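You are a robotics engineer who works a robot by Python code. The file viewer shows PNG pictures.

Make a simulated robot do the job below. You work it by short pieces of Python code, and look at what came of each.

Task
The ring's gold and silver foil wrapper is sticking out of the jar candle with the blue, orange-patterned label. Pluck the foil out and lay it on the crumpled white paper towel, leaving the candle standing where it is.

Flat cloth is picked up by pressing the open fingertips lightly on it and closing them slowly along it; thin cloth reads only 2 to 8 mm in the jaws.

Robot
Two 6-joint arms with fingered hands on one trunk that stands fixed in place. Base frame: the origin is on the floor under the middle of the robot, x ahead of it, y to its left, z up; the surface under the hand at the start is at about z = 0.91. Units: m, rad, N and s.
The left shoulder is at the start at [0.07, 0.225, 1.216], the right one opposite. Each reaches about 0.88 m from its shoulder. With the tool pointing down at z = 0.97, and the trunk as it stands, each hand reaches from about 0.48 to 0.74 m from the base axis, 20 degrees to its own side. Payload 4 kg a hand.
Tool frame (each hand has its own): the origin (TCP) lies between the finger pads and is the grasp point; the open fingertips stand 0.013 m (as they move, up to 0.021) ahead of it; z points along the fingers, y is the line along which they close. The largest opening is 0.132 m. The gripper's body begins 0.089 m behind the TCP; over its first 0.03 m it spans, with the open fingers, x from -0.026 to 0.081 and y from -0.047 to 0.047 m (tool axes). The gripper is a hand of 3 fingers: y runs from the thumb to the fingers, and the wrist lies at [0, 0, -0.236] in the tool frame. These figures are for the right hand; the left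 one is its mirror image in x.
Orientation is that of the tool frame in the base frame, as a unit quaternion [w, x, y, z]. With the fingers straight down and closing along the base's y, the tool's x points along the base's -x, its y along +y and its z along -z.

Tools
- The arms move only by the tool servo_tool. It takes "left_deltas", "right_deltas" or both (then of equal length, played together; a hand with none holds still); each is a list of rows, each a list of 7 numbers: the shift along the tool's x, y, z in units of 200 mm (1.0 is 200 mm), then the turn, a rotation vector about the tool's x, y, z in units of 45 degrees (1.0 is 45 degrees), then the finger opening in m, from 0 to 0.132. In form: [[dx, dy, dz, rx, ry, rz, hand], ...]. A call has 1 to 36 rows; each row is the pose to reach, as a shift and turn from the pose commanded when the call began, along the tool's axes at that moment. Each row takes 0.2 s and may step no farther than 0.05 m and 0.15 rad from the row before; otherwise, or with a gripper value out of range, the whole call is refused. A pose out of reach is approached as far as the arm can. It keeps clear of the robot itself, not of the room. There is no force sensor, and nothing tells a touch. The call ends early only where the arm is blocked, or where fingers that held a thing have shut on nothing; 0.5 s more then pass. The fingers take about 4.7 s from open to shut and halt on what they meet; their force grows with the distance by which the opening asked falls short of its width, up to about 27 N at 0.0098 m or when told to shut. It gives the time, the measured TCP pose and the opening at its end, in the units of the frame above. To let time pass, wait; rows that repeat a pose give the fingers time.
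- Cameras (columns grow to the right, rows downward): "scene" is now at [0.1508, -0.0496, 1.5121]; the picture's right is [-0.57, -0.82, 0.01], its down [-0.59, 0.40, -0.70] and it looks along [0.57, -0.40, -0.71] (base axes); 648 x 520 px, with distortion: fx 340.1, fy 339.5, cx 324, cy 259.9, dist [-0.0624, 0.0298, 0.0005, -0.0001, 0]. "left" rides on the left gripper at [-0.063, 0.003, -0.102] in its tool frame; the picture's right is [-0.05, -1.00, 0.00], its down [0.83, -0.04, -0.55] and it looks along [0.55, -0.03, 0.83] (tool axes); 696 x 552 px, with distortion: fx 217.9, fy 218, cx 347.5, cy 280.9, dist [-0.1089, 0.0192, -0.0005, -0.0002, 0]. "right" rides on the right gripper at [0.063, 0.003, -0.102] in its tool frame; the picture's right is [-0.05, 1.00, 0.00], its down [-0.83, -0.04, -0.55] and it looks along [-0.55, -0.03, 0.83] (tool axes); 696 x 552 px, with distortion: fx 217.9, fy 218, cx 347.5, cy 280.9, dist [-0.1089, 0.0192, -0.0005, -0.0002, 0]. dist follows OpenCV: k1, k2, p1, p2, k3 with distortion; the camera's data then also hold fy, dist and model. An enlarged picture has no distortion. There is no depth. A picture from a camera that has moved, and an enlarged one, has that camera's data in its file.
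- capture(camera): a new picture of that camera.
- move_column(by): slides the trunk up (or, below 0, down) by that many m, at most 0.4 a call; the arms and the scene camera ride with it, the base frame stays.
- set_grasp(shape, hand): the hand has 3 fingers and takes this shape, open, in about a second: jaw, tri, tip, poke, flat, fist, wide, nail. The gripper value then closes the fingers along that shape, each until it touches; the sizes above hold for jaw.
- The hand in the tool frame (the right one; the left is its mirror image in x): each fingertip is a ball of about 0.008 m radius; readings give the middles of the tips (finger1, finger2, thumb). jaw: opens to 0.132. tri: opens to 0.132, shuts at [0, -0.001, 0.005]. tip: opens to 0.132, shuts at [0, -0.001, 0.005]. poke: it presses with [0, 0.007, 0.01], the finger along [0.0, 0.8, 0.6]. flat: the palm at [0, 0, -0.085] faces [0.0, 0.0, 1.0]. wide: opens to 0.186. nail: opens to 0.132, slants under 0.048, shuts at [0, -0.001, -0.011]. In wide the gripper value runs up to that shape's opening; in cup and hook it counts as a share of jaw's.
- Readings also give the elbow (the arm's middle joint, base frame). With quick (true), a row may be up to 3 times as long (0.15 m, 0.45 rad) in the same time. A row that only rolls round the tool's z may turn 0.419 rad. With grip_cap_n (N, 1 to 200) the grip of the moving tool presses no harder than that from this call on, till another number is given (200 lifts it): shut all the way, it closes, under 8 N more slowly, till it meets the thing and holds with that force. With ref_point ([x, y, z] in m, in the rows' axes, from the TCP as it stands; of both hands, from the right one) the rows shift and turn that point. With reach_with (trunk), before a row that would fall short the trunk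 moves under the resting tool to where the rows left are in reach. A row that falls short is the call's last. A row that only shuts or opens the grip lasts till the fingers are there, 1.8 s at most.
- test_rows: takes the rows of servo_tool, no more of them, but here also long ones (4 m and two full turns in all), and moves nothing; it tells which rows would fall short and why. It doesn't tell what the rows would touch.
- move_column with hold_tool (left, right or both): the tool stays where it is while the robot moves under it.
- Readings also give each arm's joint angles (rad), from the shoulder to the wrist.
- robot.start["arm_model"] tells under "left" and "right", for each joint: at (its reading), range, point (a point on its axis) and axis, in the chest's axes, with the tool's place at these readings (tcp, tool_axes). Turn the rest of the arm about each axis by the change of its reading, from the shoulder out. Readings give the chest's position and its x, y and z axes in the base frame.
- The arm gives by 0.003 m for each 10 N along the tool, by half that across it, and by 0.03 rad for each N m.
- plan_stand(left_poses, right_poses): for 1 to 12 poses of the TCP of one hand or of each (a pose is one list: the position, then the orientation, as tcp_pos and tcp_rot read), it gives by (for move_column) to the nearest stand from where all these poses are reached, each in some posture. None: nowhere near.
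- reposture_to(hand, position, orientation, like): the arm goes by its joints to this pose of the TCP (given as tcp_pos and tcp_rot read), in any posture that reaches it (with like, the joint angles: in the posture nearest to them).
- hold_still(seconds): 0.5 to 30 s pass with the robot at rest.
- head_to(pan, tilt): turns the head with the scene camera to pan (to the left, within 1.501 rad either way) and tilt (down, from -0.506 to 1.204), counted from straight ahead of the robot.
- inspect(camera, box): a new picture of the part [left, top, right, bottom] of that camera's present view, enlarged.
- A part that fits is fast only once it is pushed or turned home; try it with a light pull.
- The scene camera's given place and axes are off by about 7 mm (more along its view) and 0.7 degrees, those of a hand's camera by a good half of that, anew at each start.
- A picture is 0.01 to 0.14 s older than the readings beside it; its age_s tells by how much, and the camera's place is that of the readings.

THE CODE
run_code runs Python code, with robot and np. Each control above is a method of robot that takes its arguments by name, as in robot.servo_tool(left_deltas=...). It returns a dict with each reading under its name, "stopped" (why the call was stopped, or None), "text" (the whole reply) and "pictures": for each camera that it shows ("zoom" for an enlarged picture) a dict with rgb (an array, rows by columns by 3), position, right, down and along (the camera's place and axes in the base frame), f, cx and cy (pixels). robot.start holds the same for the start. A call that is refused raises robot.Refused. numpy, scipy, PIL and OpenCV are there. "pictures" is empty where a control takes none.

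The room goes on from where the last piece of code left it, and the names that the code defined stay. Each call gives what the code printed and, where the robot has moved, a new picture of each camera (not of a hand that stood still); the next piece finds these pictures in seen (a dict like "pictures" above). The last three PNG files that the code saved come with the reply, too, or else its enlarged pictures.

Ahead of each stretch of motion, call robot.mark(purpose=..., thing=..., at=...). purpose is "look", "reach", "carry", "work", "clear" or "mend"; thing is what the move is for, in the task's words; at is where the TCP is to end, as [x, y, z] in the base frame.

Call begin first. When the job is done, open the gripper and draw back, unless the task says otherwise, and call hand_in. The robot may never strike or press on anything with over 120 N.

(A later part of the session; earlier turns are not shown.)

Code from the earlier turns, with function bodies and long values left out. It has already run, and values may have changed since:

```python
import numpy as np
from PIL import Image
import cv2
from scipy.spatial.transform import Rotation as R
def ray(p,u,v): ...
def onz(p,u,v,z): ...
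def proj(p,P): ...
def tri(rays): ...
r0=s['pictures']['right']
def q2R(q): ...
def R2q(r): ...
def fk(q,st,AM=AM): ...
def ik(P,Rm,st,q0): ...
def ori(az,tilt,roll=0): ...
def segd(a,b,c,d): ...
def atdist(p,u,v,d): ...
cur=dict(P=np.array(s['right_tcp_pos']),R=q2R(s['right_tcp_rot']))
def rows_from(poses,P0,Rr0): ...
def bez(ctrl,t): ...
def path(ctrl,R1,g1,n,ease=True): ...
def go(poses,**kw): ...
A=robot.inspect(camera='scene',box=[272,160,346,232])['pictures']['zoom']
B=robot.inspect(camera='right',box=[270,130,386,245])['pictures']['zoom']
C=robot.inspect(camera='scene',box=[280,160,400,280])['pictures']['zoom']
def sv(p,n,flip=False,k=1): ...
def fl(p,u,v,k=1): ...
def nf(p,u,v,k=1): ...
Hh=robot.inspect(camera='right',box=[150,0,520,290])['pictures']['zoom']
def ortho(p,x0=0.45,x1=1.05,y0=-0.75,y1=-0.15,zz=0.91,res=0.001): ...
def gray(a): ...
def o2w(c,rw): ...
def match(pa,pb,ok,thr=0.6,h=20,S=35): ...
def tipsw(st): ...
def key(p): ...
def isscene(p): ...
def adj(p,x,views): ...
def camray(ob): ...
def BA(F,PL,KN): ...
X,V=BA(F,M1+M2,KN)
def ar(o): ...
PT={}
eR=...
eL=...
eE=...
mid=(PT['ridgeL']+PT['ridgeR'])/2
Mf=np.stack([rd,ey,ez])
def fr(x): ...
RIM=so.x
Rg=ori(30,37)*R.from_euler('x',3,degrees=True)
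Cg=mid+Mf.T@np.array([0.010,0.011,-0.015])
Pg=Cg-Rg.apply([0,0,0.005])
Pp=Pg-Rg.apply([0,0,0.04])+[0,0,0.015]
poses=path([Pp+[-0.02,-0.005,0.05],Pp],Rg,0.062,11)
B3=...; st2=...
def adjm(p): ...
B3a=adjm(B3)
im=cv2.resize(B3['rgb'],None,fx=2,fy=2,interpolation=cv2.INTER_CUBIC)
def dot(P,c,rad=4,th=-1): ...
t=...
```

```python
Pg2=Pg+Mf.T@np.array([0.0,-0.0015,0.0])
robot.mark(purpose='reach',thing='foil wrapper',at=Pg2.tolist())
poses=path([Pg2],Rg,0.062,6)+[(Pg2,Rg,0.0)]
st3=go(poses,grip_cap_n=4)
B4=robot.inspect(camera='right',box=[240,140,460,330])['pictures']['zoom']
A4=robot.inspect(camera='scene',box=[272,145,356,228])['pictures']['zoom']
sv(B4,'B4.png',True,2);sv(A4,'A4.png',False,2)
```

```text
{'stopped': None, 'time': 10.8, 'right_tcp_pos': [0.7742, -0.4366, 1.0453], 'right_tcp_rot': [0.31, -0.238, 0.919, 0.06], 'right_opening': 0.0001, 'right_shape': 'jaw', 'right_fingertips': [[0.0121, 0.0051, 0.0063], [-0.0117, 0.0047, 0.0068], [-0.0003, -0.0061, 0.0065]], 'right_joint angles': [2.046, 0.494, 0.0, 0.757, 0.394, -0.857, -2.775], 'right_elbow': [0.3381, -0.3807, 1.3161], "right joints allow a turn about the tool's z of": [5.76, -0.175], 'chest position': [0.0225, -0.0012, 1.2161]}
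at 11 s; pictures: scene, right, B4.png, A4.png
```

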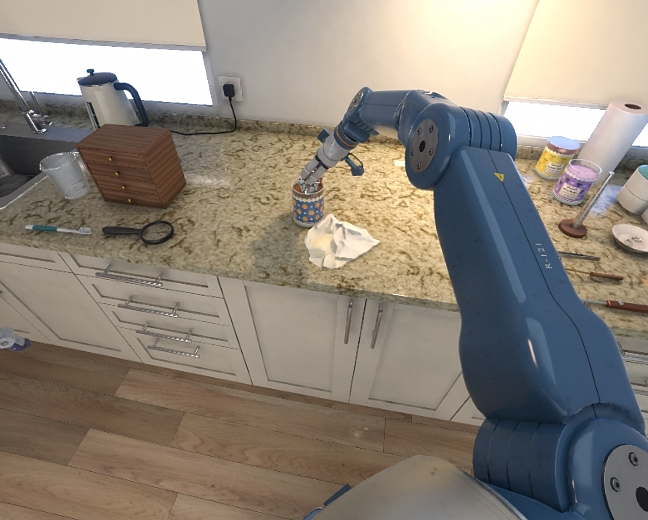

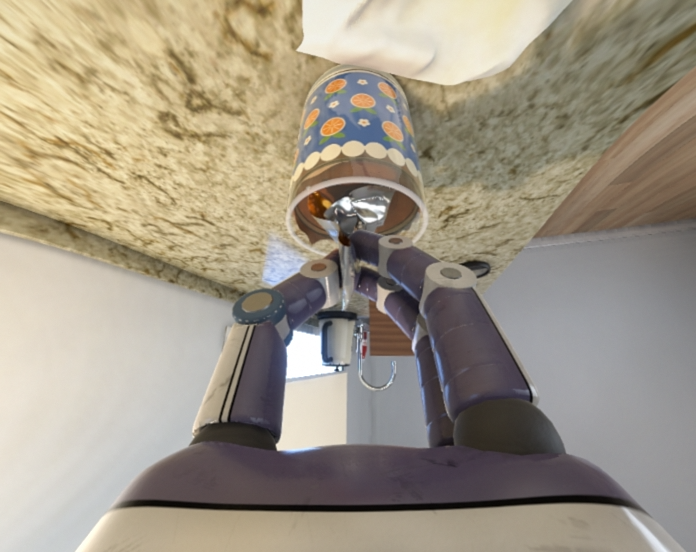

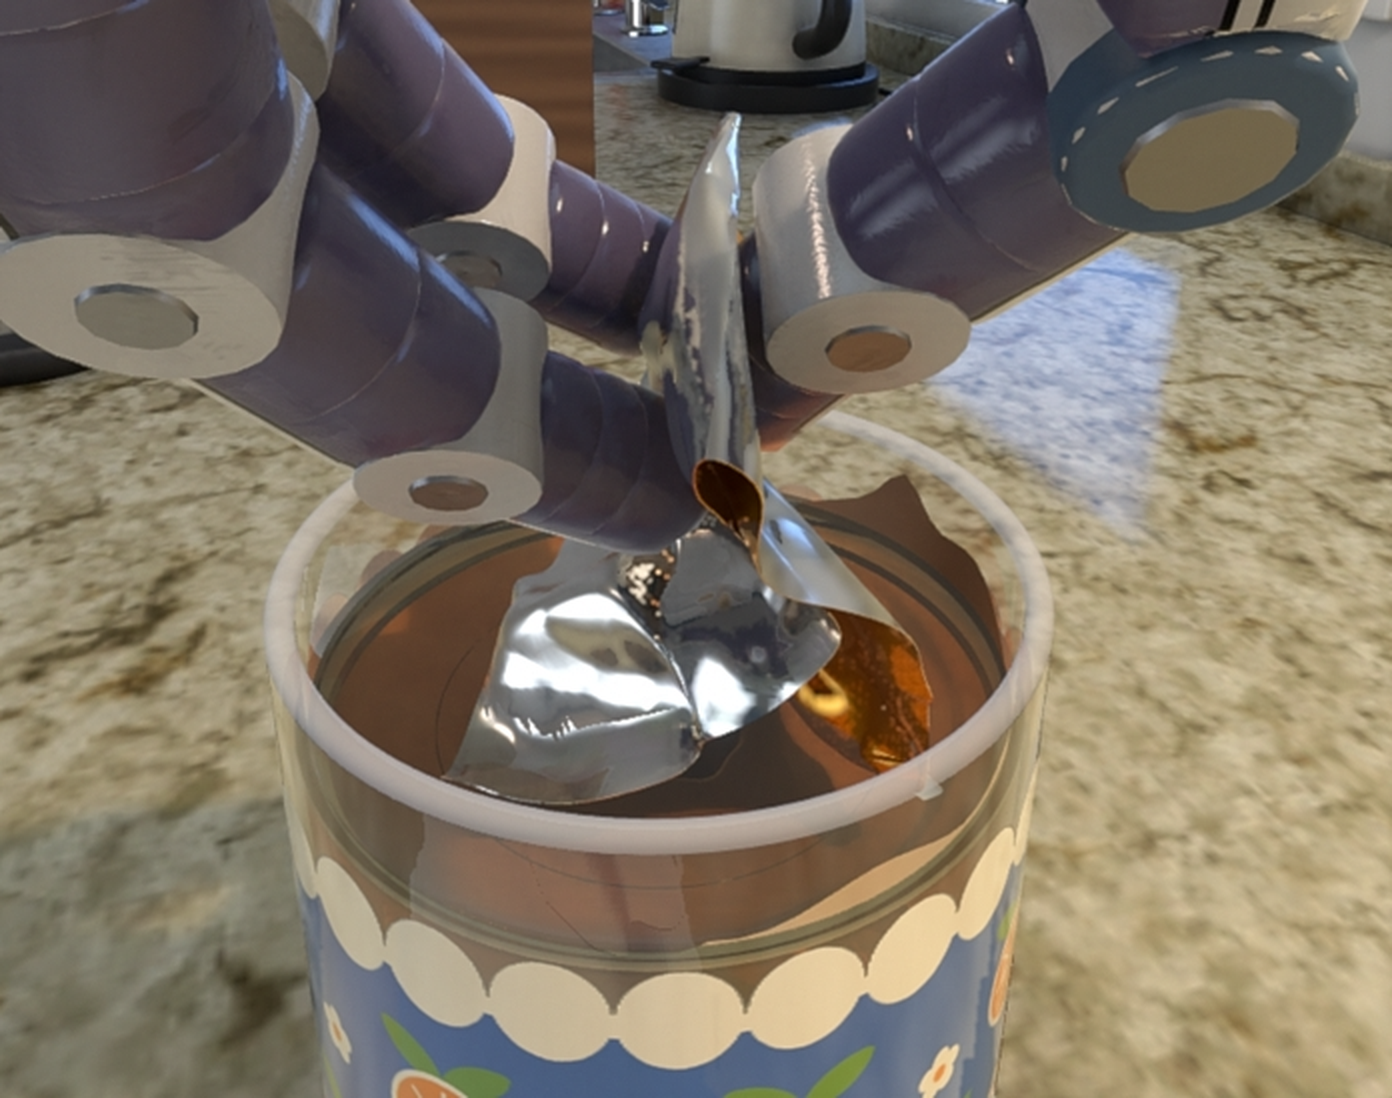

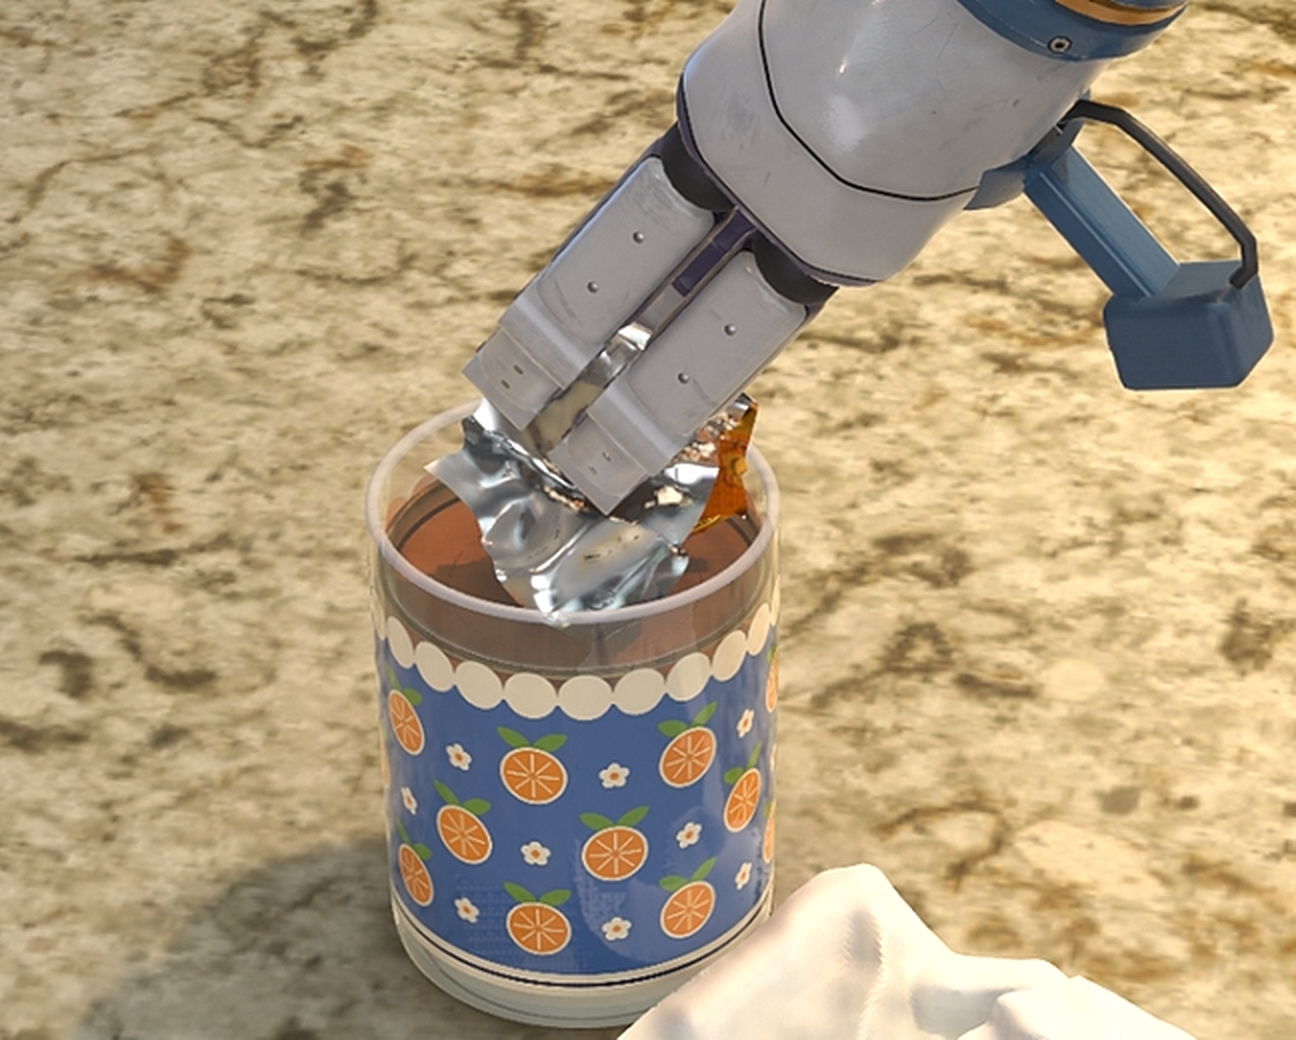

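```python
def og(p,zz=0.92):
    o=ortho(p,0.53,0.83,-0.59,-0.29,zz,0.0005).copy()
    for x in np.arange(0.55,0.83,0.05):
        rw=int((0.83-x)/0.0005);cv2.line(o,(0,rw),(600,rw),(255,0,0),1);cv2.putText(o,f'{x:.2f}',(2,rw-2),0,0.5,(255,0,0),1)
    for y in np.arange(-0.55,-0.29,0.05):
        c=int((-0.29-y)/0.0005);cv2.line(o,(c,0),(c,600),(255,0,0),1);cv2.putText(o,f'{y:.2f}',(c+2,12),0,0.5,(255,0,0),1)
    return o[:598,:598]
Image.fromarray(np.hstack([og(adj(p,X,V)) for p in (C,Hh,r0)])).save('tw.png')
def trio(pairs,zz=0.92):
    rs=[]
    for p,(c,rw) in pairs:
        o=adj(p,X,V)['position'];d=np.array([0.83-rw*0.0005,-0.29-c*0.0005,zz])-o;rs.append((o,d/np.linalg.norm(d)))
    return tri(rs)
def am(o): return ray(adjm(o[0]),o[1],o[2])
Pt=np.array(st3['right_tcp_pos'])
for n,a,b in [('nearlow',(562,625),(445,778)),('notch',(688,556),(702,742)),('farlow',(748,515),(930,795)),('ridgeR',(752,397),(720,460))]:
    P,e=tri([am(nf(A4,*a,2)),am(fl(B4,*b,2))]);print(n,P.round(4),Rg.inv().apply(P-Pt).round(3),round(e[0],4))
```

```text
nearlow [ 0.7537 -0.4162  1.002 ] [0.032 0.029 0.029] 0.0038
notch [ 0.7551 -0.4451  1.0112] [0.037 0.003 0.015] 0.0005
farlow [ 0.763  -0.4658  1.0081] [ 0.042 -0.019  0.016] 0.0003
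ridgeR [ 0.7432 -0.4526  1.0506] [ 0.025  0.    -0.025] 0.0008
at 11 s; pictures: tw.png
```

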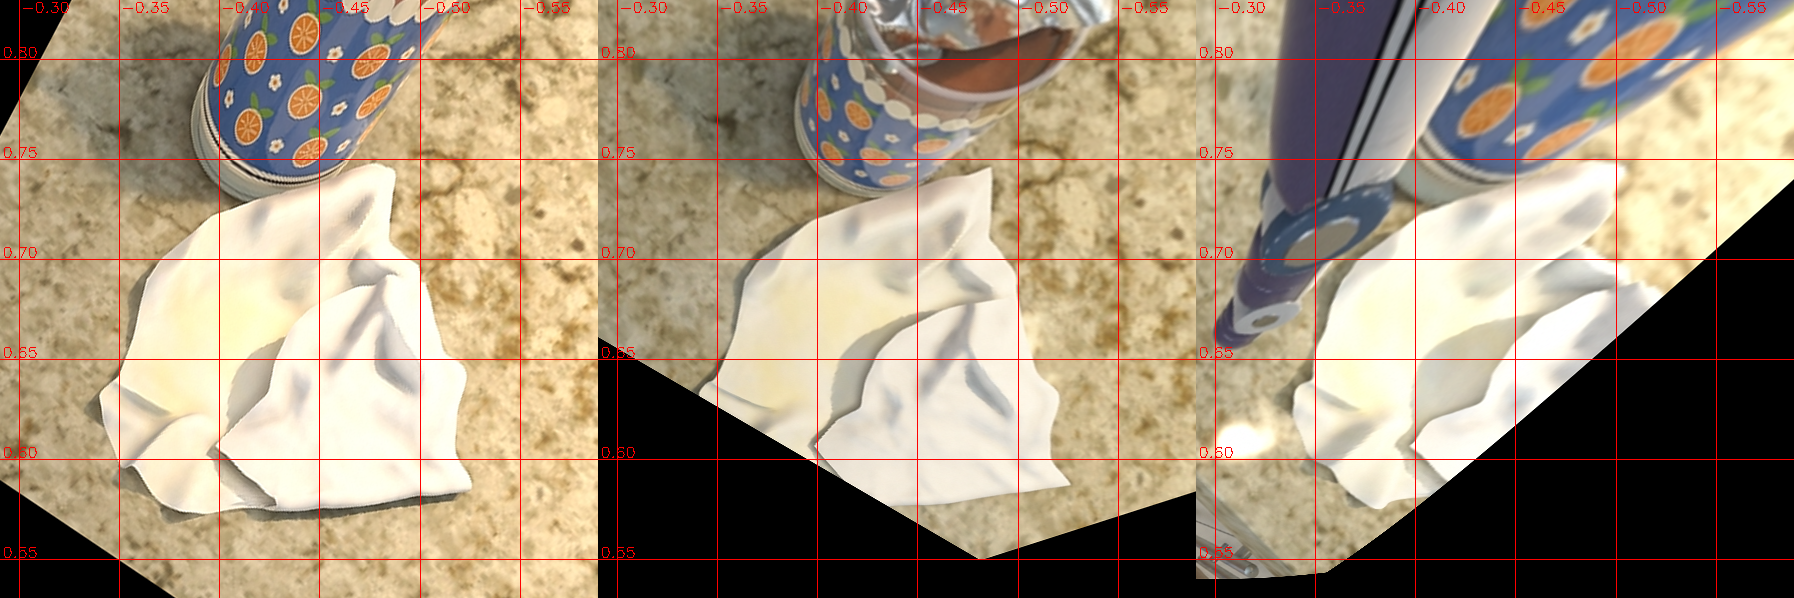

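```python
Pl=Pg2+[-0.008,0,0.062]
robot.mark(purpose='work',thing='foil wrapper',at=Pl.tolist())
st4=go(path([Pg2+[0,0,0.04],Pl],Rg,0.0,6))
B5=robot.inspect(camera='right',box=[240,60,460,330])['pictures']['zoom']
A5=robot.inspect(camera='scene',box=[272,130,356,228])['pictures']['zoom']
sv(B5,'B5.png',True,2);sv(A5,'A5.png',False,2)
for n,pr in [('peak',[(C,(382,280)),(Hh,(373,305))]),('flapnotch',[(C,(270,392)),(Hh,(262,403)),(r0,(285,401))]),('flapcorner',[(C,(216,444)),(Hh,(218,445)),(r0,(214,446))]),('dim',[(C,(300,385)),(Hh,(293,405))]),('dim2',[(C,(415,392)),(Hh,(410,415))]),('dim3',[(C,(258,215)),(Hh,(254,222)),(r0,(276,215))]),('dim4',[(C,(290,293)),(Hh,(297,286)),(r0,(282,289))])]:
    P,e=trio(pr);print(n,P.round(4),np.round(e,4))
```

```text
{'stopped': None, 'time': 12.5, 'right_tcp_pos': [0.7664, -0.4366, 1.1057], 'right_tcp_rot': [0.314, -0.238, 0.917, 0.061], 'right_opening': 0.0001, 'right_shape': 'jaw', 'right_fingertips': [[0.0121, 0.0051, 0.0063], [-0.0117, 0.0047, 0.0068], [-0.0003, -0.0061, 0.0065]], 'right_joint angles': [2.176, 0.503, 0.0, 0.787, 0.298, -0.923, -2.698], 'right_elbow': [0.3239, -0.3815, 1.3514], "right joints allow a turn about the tool's z of": [5.585, -0.349], 'chest position': [0.0224, -0.0012, 1.2161]}
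peak [ 0.675  -0.4686  0.9364] [0.0001 0.0001]
flapnotch [ 0.6278 -0.4193  0.9277] [0.0006 0.001  0.0004]
flapcorner [ 0.6076 -0.3985  0.9195] [0.0007 0.0006 0.0007]
dim [ 0.6276 -0.432   0.932 ] [0.0001 0.0001]
dim2 [ 0.6229 -0.4872  0.9337] [0.0003 0.0003]
dim3 [ 0.7158 -0.415   0.9273] [0.0006 0.0011 0.0012]
dim4 [ 0.6886 -0.4395  0.9147] [0.0008 0.0011 0.0006]
at 12 s; pictures: scene, right, B5.png, A5.png
```

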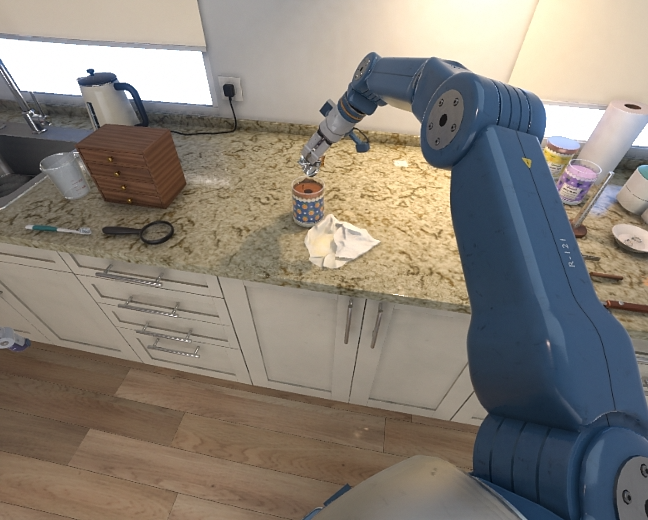

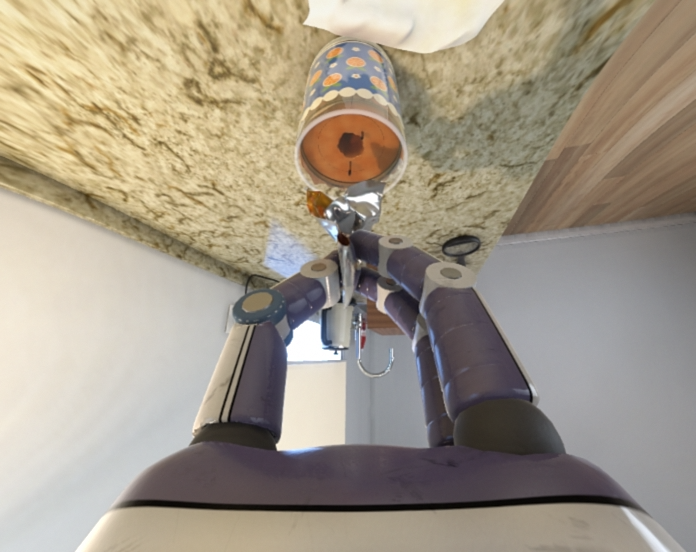

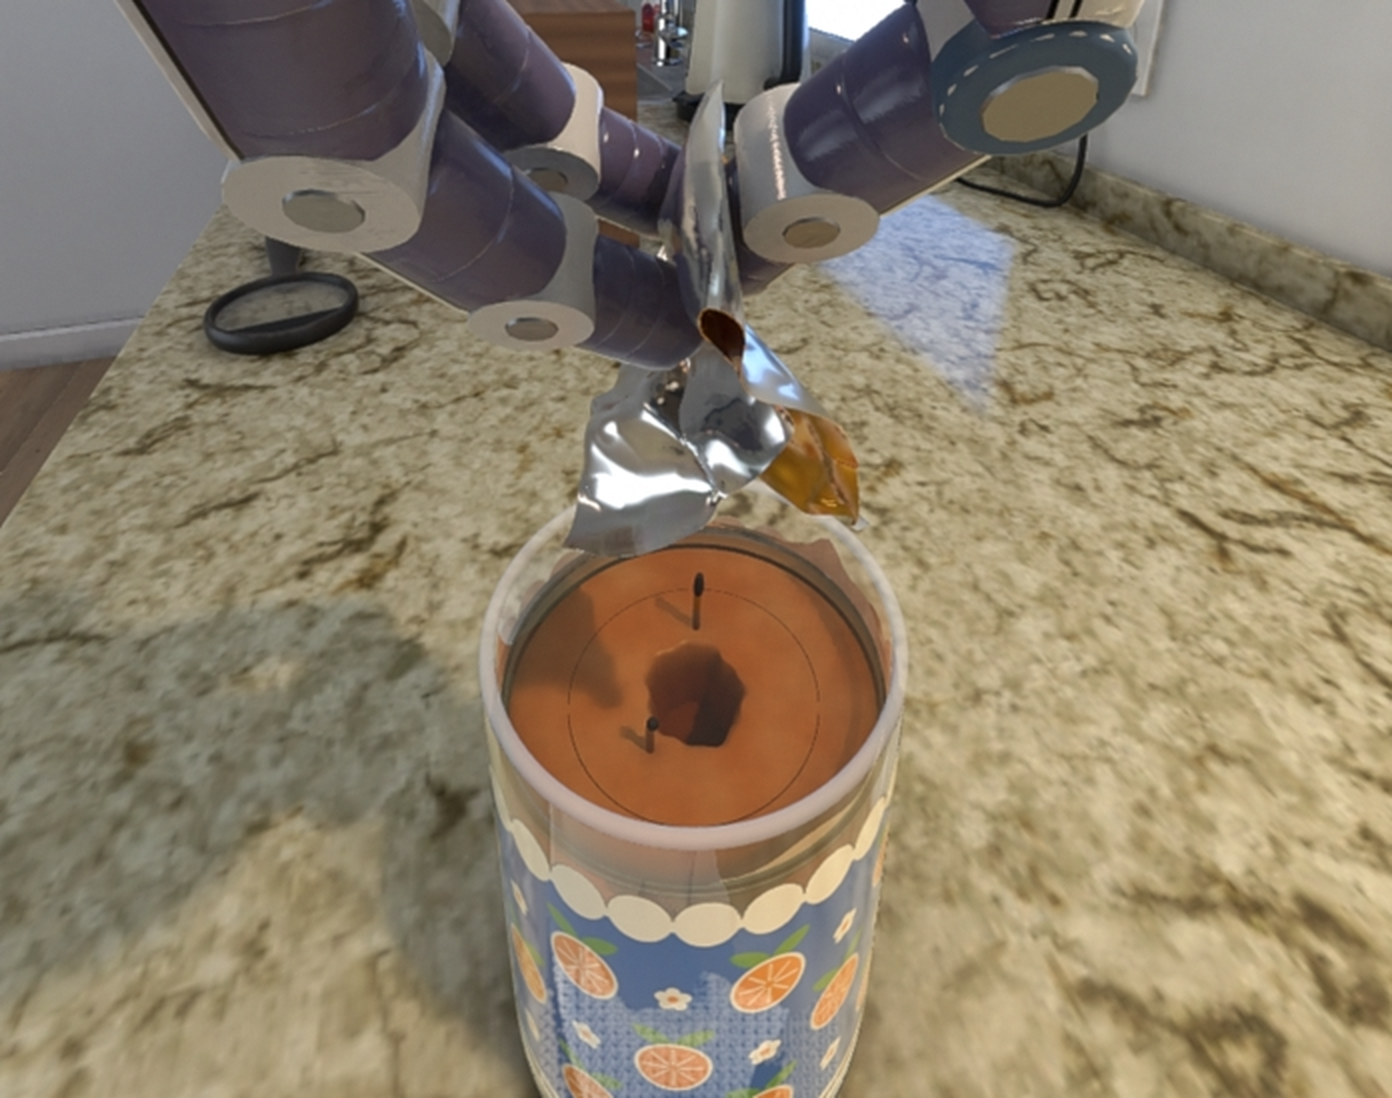

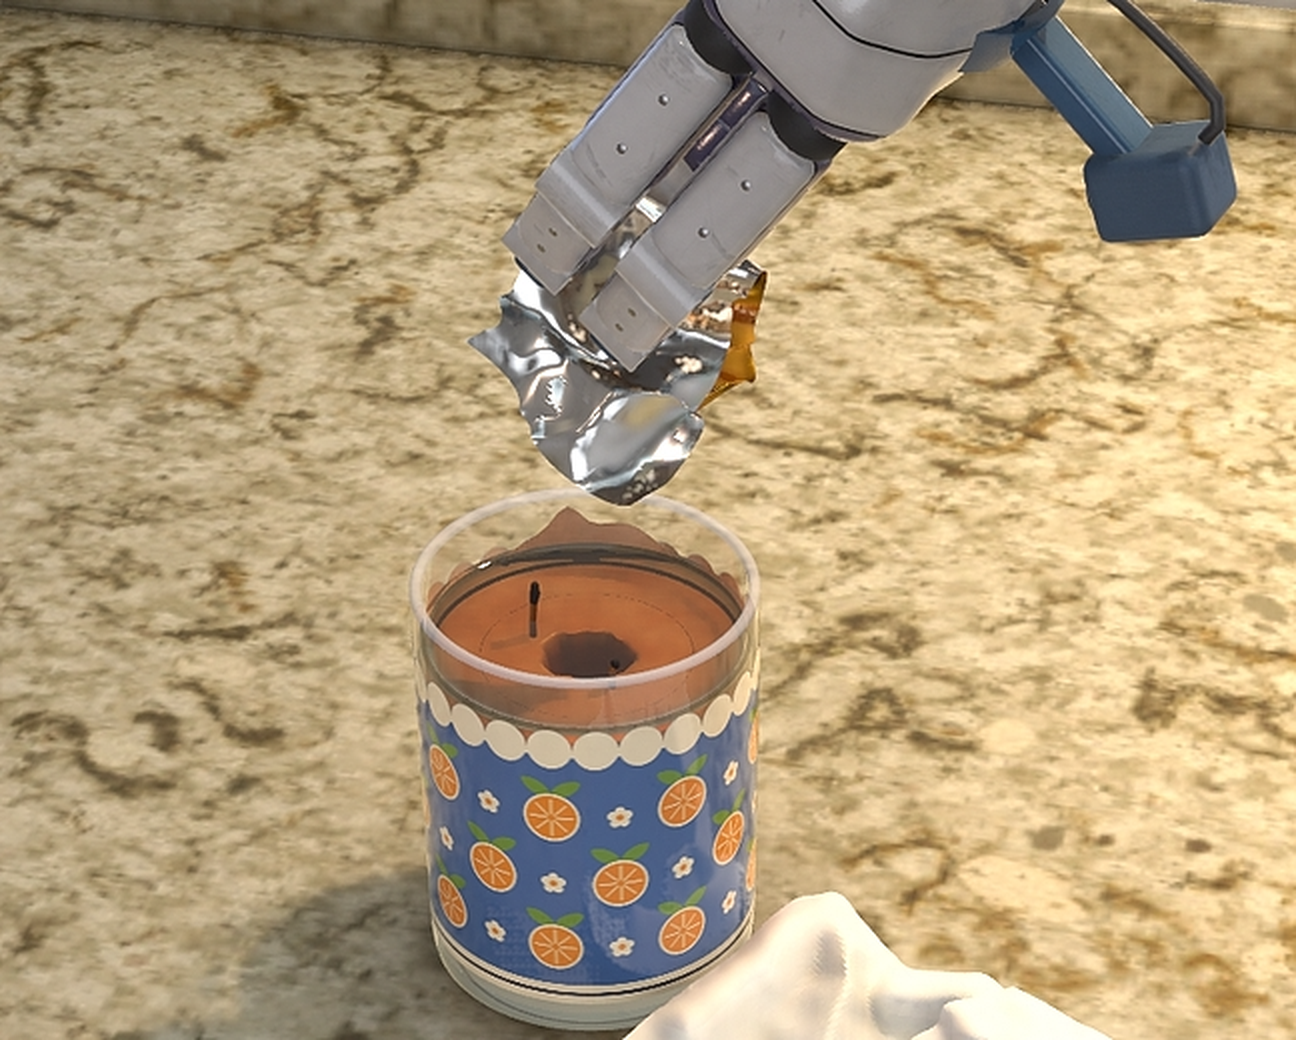

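```python
Pd=np.array([0.659,-0.425,0.954]);Rd=ori(16,10)
poses=path([[0.675,-0.427,1.125],[0.659,-0.425,1.06],Pd],Rd,0.0,14)
t=robot.test_rows(right_deltas=rows_from(poses,cur['P'],cur['R']))['text'];print(t)
if t.startswith('every row'):
    robot.mark(purpose='carry',thing='foil wrapper',at=Pd.tolist())
    st5=go(poses)
    B6=robot.inspect(camera='right',box=[220,110,480,330])['pictures']['zoom']
    A6=robot.inspect(camera='scene',box=[285,185,390,275])['pictures']['zoom']
    sv(B6,'B6.png',True,2);sv(A6,'A6.png',False,2)
```

```text
every row is in reach
right fingertips at the last pose, as now bent (base frame): [[0.647, -0.423, 0.945], [0.669, -0.416, 0.949], [0.661, -0.43, 0.948]]
{'stopped': None, 'time': 15.7, 'right_tcp_pos': [0.6589, -0.4247, 0.9542], 'right_tcp_rot': [0.086, -0.139, 0.987, 0.012], 'right_opening': 0.0001, 'right_shape': 'jaw', 'right_fingertips': [[0.0116, 0.0049, 0.0058], [-0.0117, 0.0047, 0.0068], [-0.0003, -0.0061, 0.0065]], 'right_joint angles': [2.169, 0.461, 0.0, 1.169, -0.188, -0.803, -2.14], 'right_elbow': [0.3249, -0.368, 1.3532], "right joints allow a turn about the tool's z of": [5.061, -0.698], 'chest position': [0.0224, -0.0014, 1.2161]}
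at 16 s; pictures: scene, right, B6.png, A6.png
```

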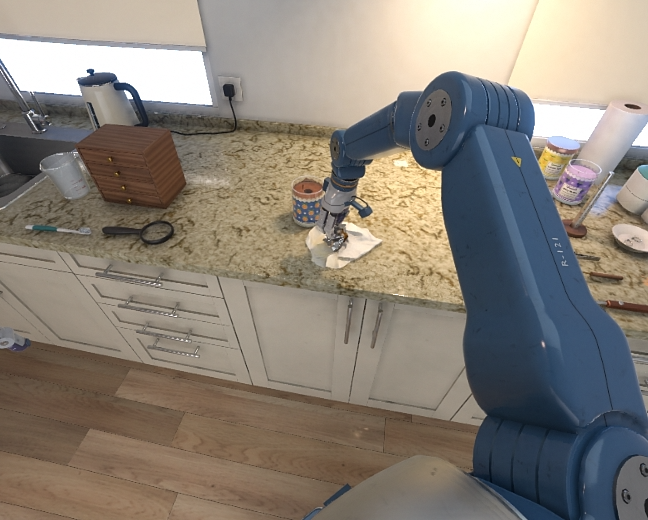

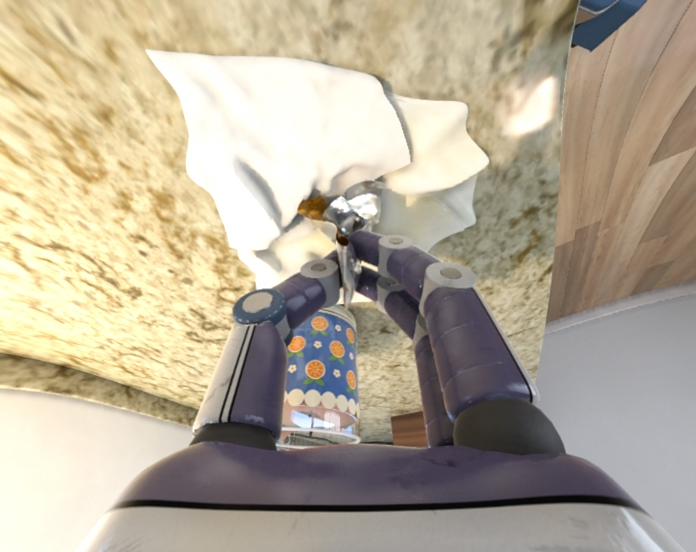

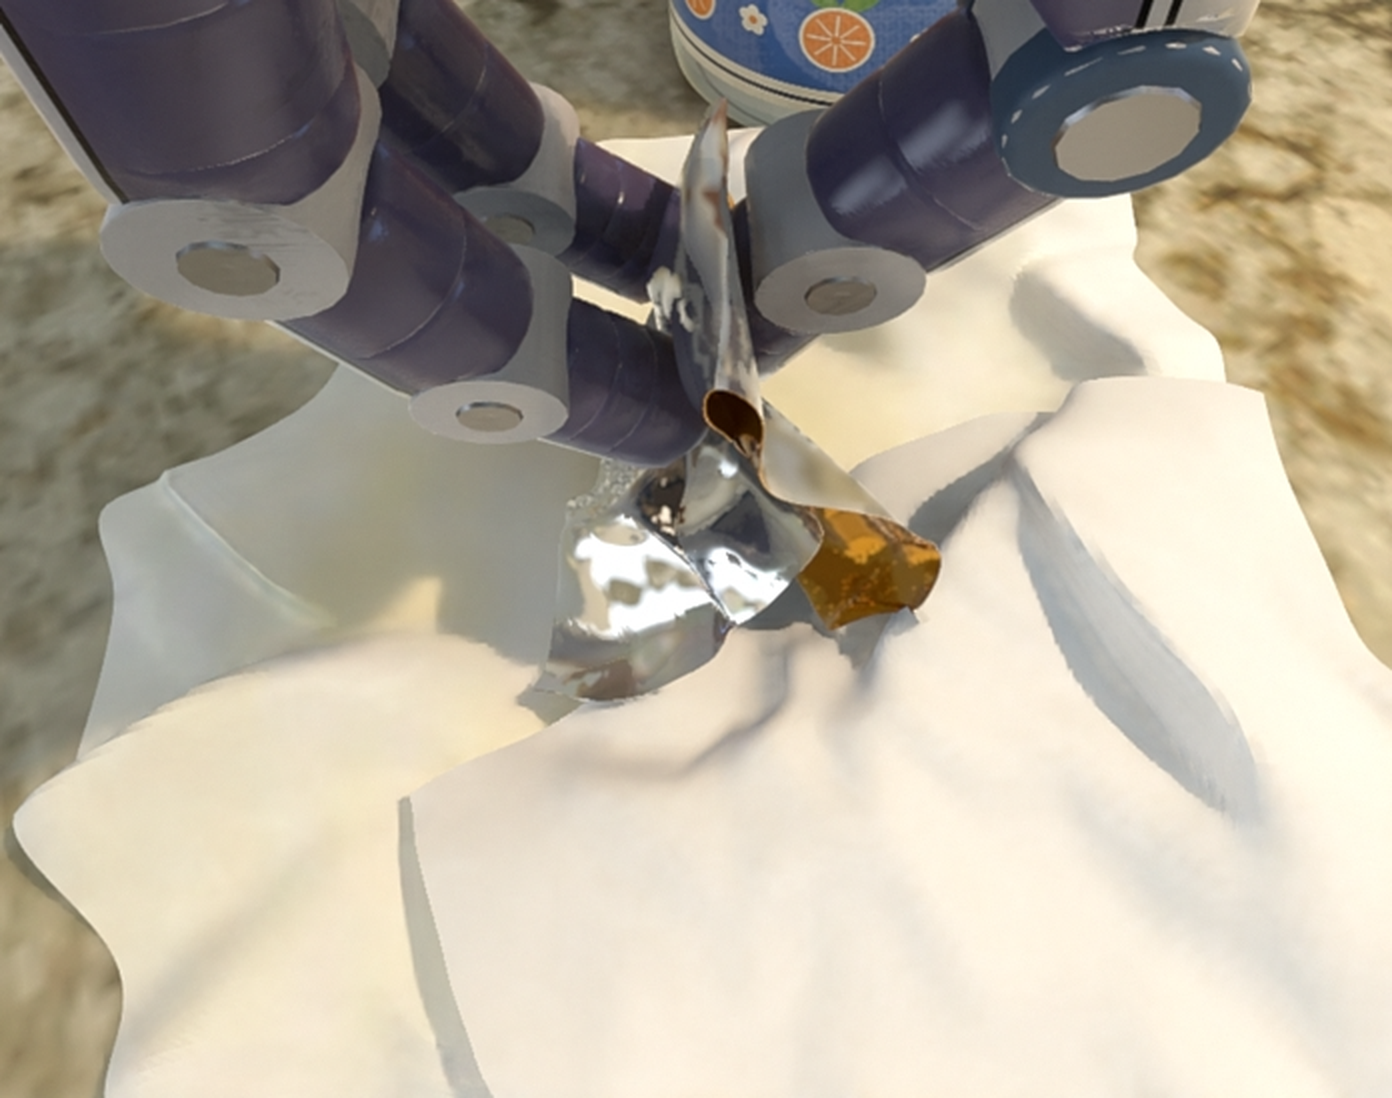

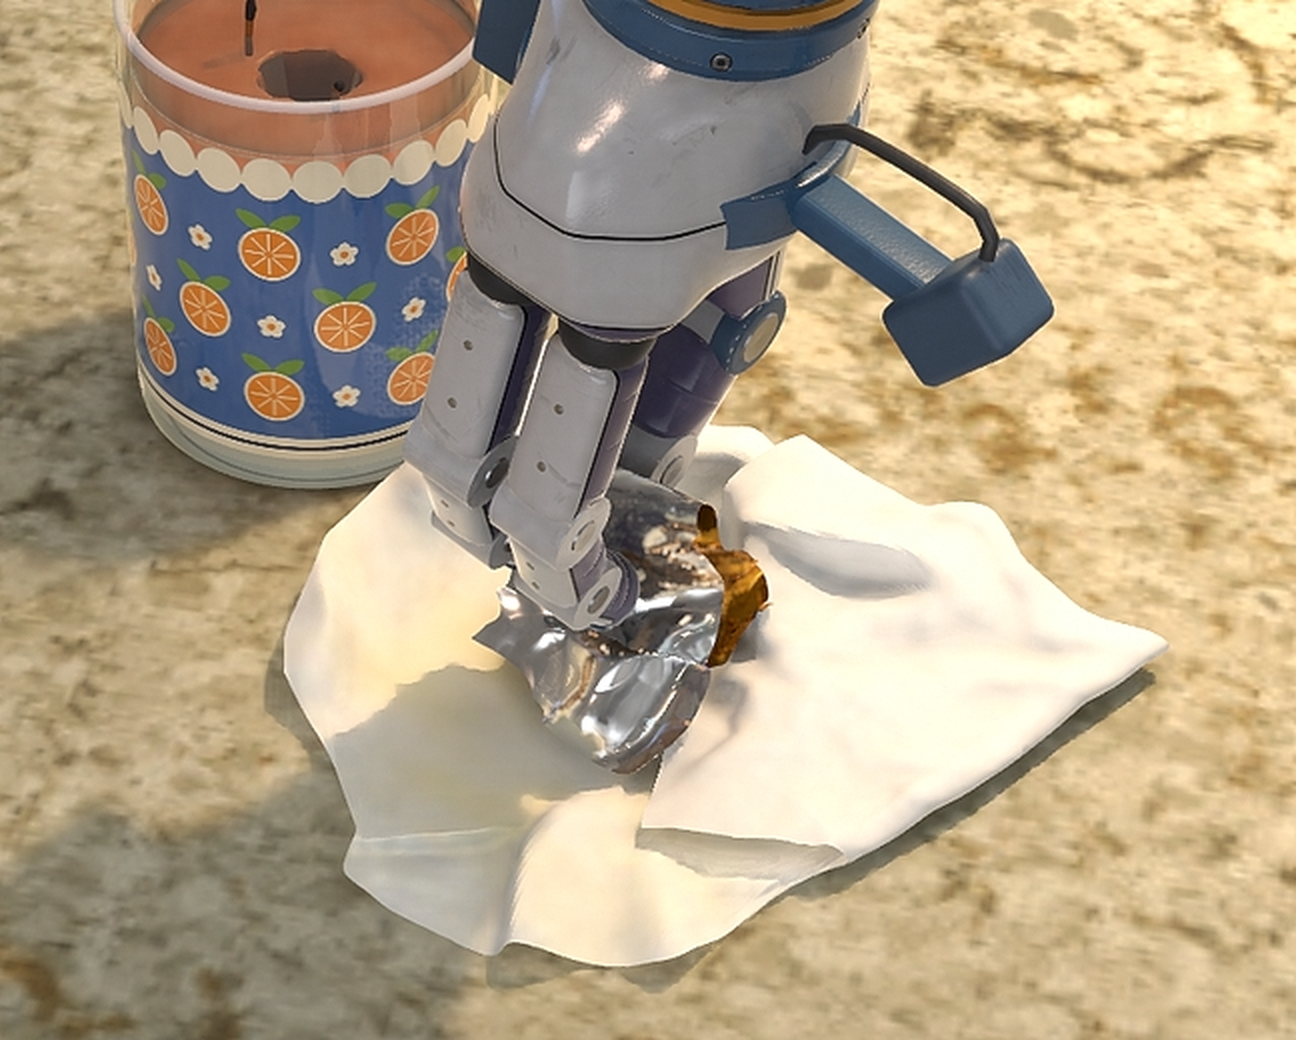

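```python
robot.mark(purpose='clear',thing='foil wrapper',at=Pd.tolist())
st6=go([(Pd,Rd,0.085)])
B7=robot.inspect(camera='right',box=[200,90,500,330])['pictures']['zoom']
A7=robot.inspect(camera='scene',box=[285,185,390,275])['pictures']['zoom']
sv(B7,'B7.png',True,1);sv(A7,'A7.png',False,1)
```

```text
{'stopped': None, 'time': 17.1, 'right_tcp_pos': [0.6583, -0.4245, 0.9541], 'right_tcp_rot': [0.086, -0.139, 0.987, 0.012], 'right_opening': 0.0831, 'right_shape': 'jaw', 'right_fingertips': [[0.0122, 0.0516, 0.0051], [-0.0122, 0.0508, 0.0052], [0.0001, -0.0512, 0.0041]], 'right_joint angles': [2.169, 0.461, 0.0, 1.171, -0.188, -0.801, -2.138], 'right_elbow': [0.327, -0.369, 1.3529], "right joints allow a turn about the tool's z of": [5.061, -0.698], 'chest position': [0.0224, -0.0012, 1.2161]}
at 17 s; pictures: scene, right, B7.png, A7.png
```

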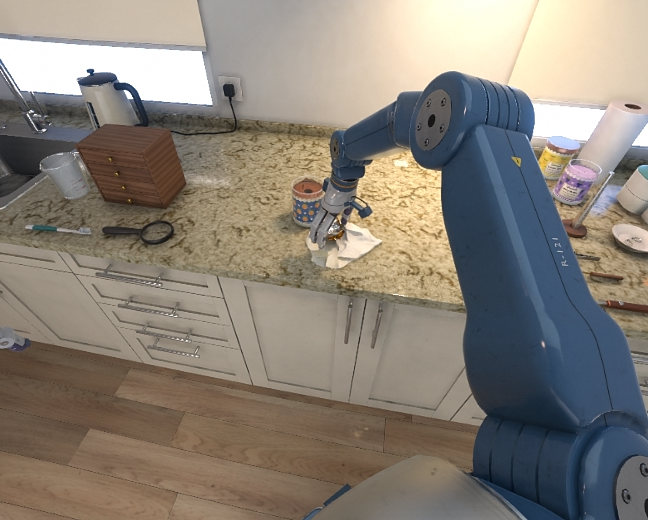

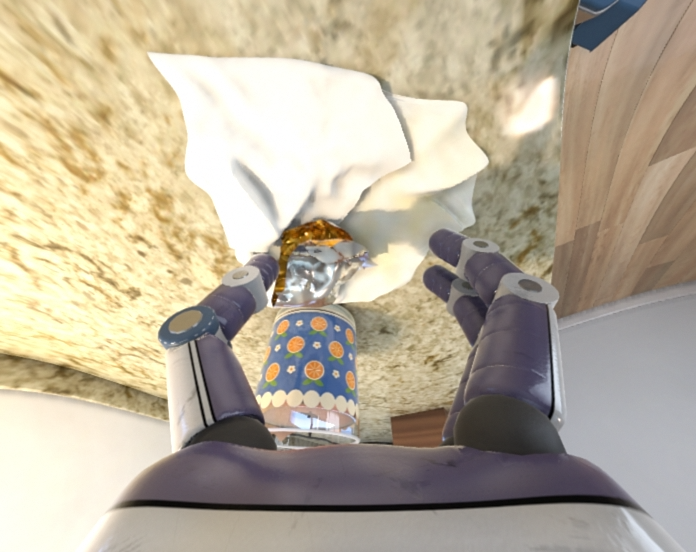

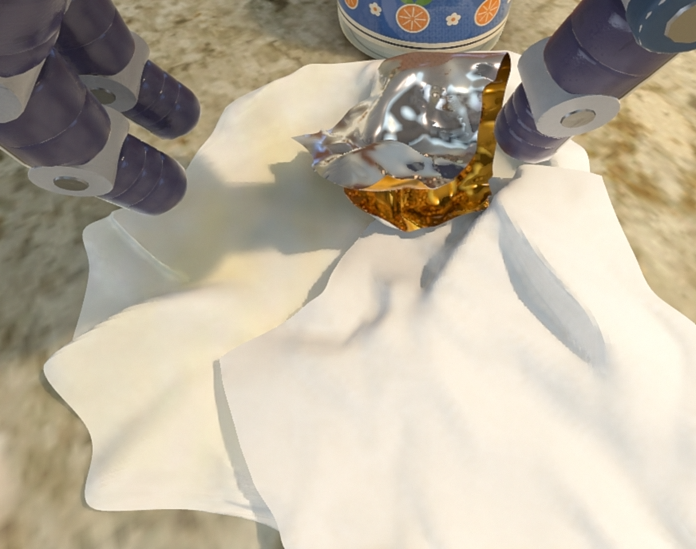

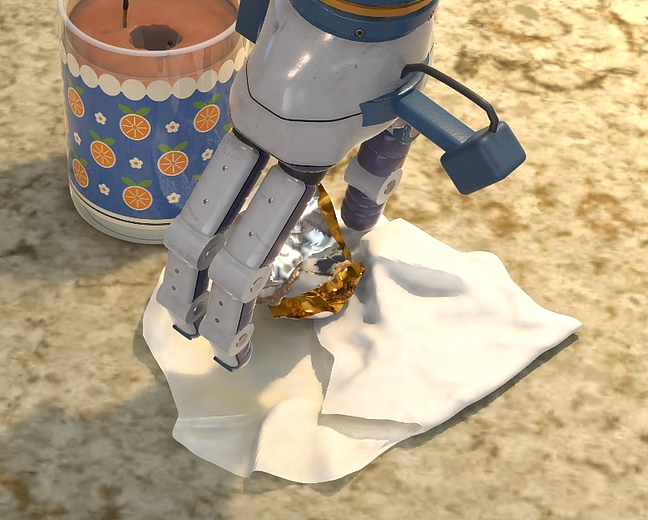

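```python
Pe=np.array([0.625,-0.44,1.11])
robot.mark(purpose='clear',thing='foil wrapper',at=Pe.tolist())
poses=path([Pd+[0.001,-0.012,0.04],Pe],Rd,0.132,9)
poses=[(P,Rm,0.132) for P,Rm,g in poses]
st7=go(poses)
B8=robot.inspect(camera='right',box=[230,40,450,260])['pictures']['zoom']
A8=robot.inspect(camera='scene',box=[280,160,400,280])['pictures']['zoom']
sv(B8,'B8.png',True,2);sv(A8,'A8.png',False,2)
```

```text
{'stopped': None, 'time': 19.5, 'right_tcp_pos': [0.6235, -0.4398, 1.1093], 'right_tcp_rot': [0.086, -0.139, 0.987, 0.011], 'right_opening': 0.1316, 'right_shape': 'jaw', 'right_fingertips': [[0.011, 0.0742, 0.0045], [-0.0124, 0.0736, 0.005], [-0.0003, -0.0749, 0.0043]], 'right_joint angles': [2.534, 0.524, 0.0, 1.246, -0.36, -1.075, -2.056], 'right_elbow': [0.2537, -0.3865, 1.4299], "right joints allow a turn about the tool's z of": [5.061, -0.873], 'chest position': [0.0222, -0.0012, 1.2161]}
at 20 s; pictures: scene, right, B8.png, A8.png
```

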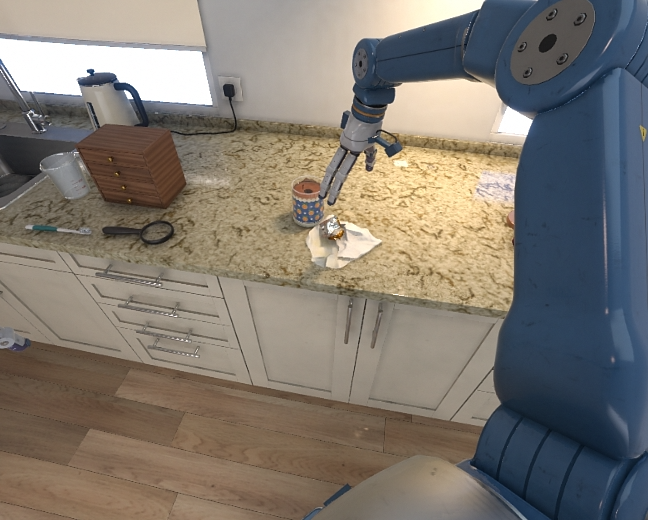

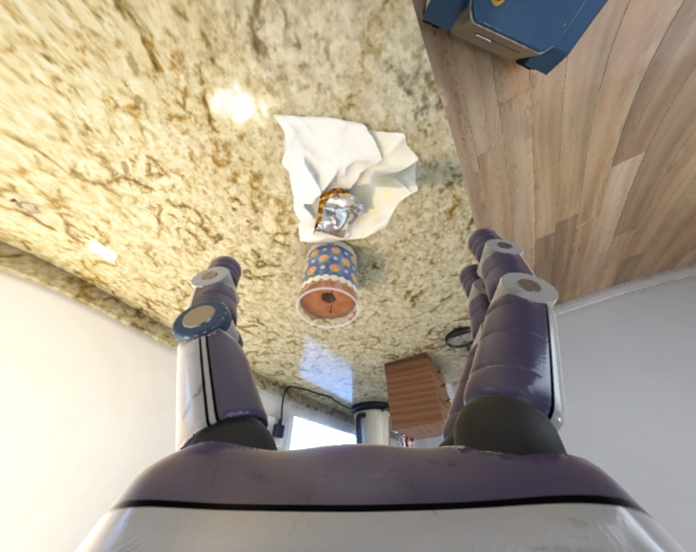

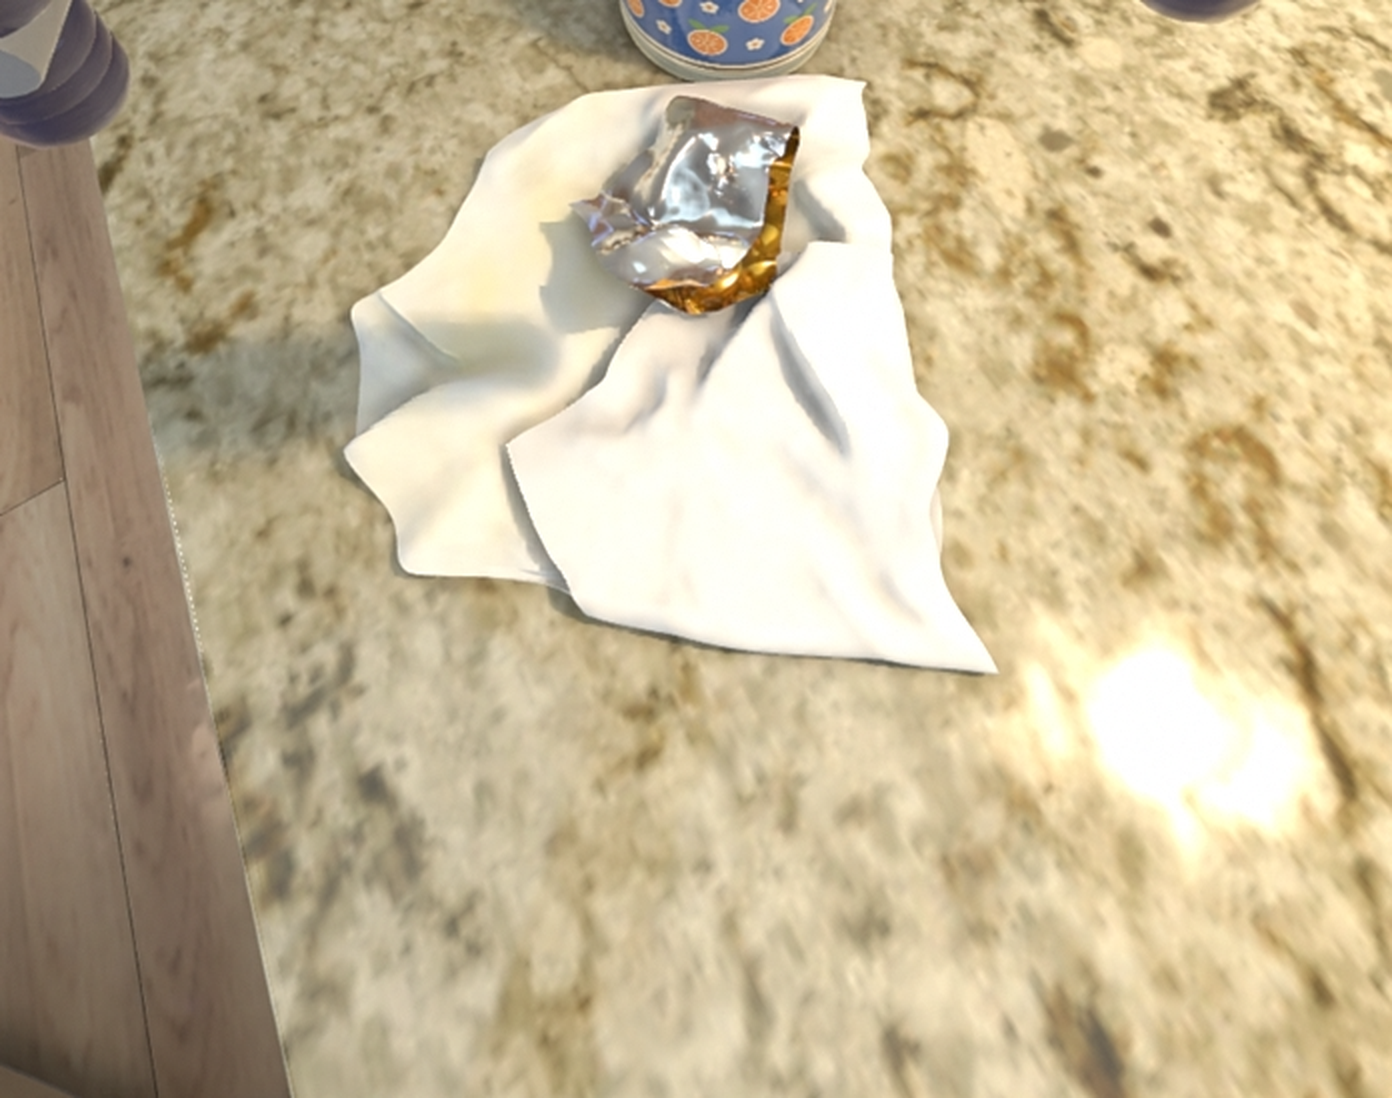

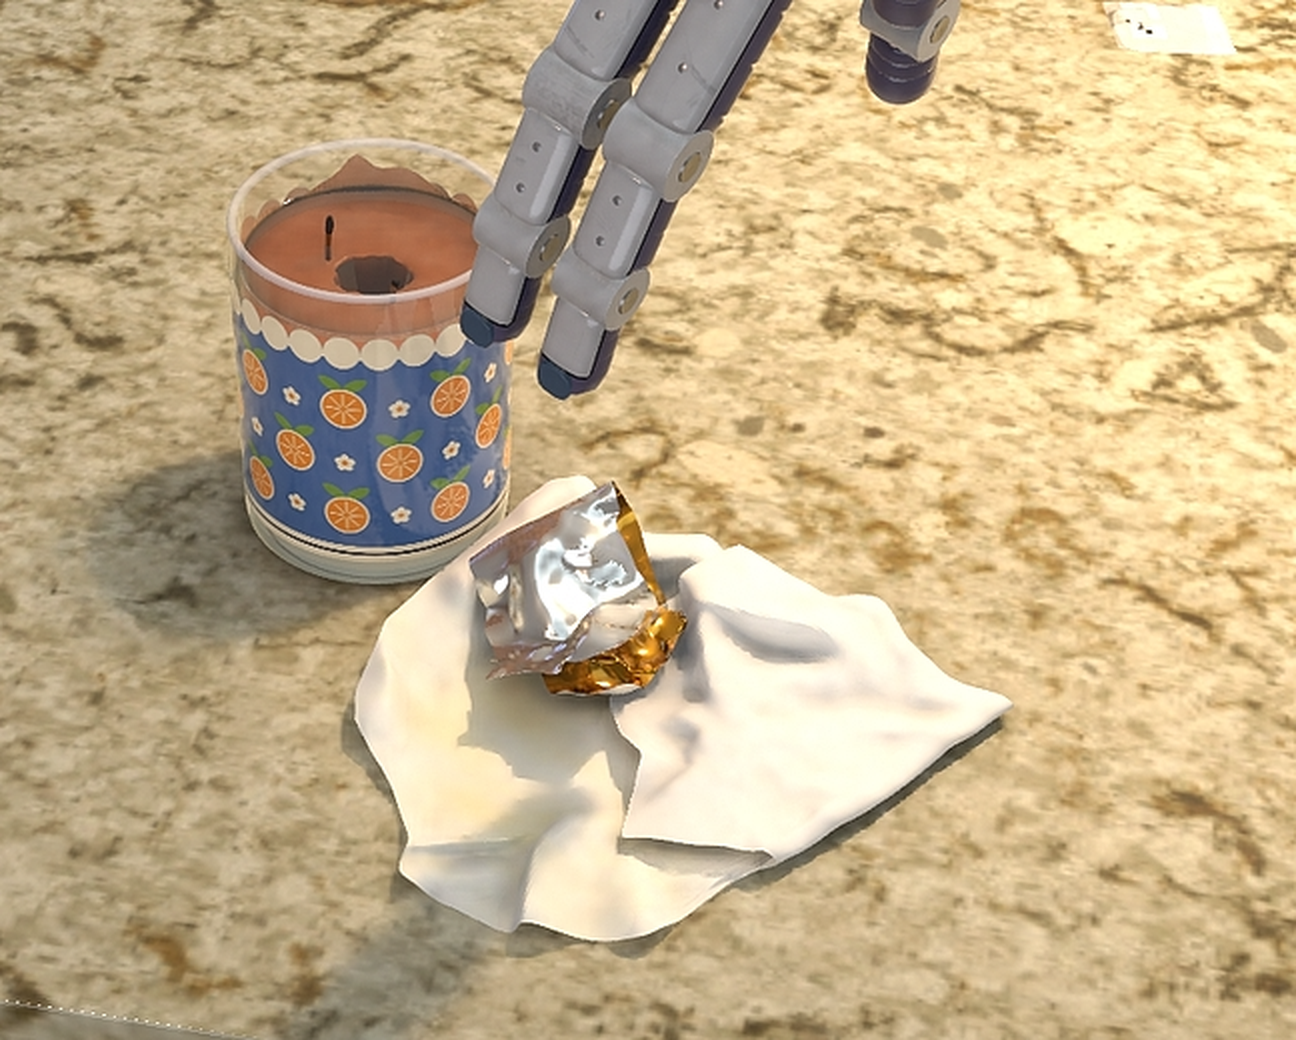

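```python
robot.hold_still(seconds=2)
A9=robot.inspect(camera='scene',box=[280,160,400,280])['pictures']['zoom']
sv(A9,'A9.png',False,2)
for n,a,b in [('ridgeR',(615,483),(797,127)),('ridgeL',(471,558),(675,98)),('corner',(488,678),(570,205))]:
    P,e=tri([am(nf(A8,*a,2)),am(fl(B8,*b,2))]);print(n,P.round(4),round(e[0],4))
```

```text
ridgeR [ 0.699  -0.4673  0.9538] 0.0003
ridgeL [ 0.7141 -0.426   0.9327] 0.0009
corner [ 0.6703 -0.4023  0.9294] 0.0006
at 22 s; pictures: scene, A9.png
```

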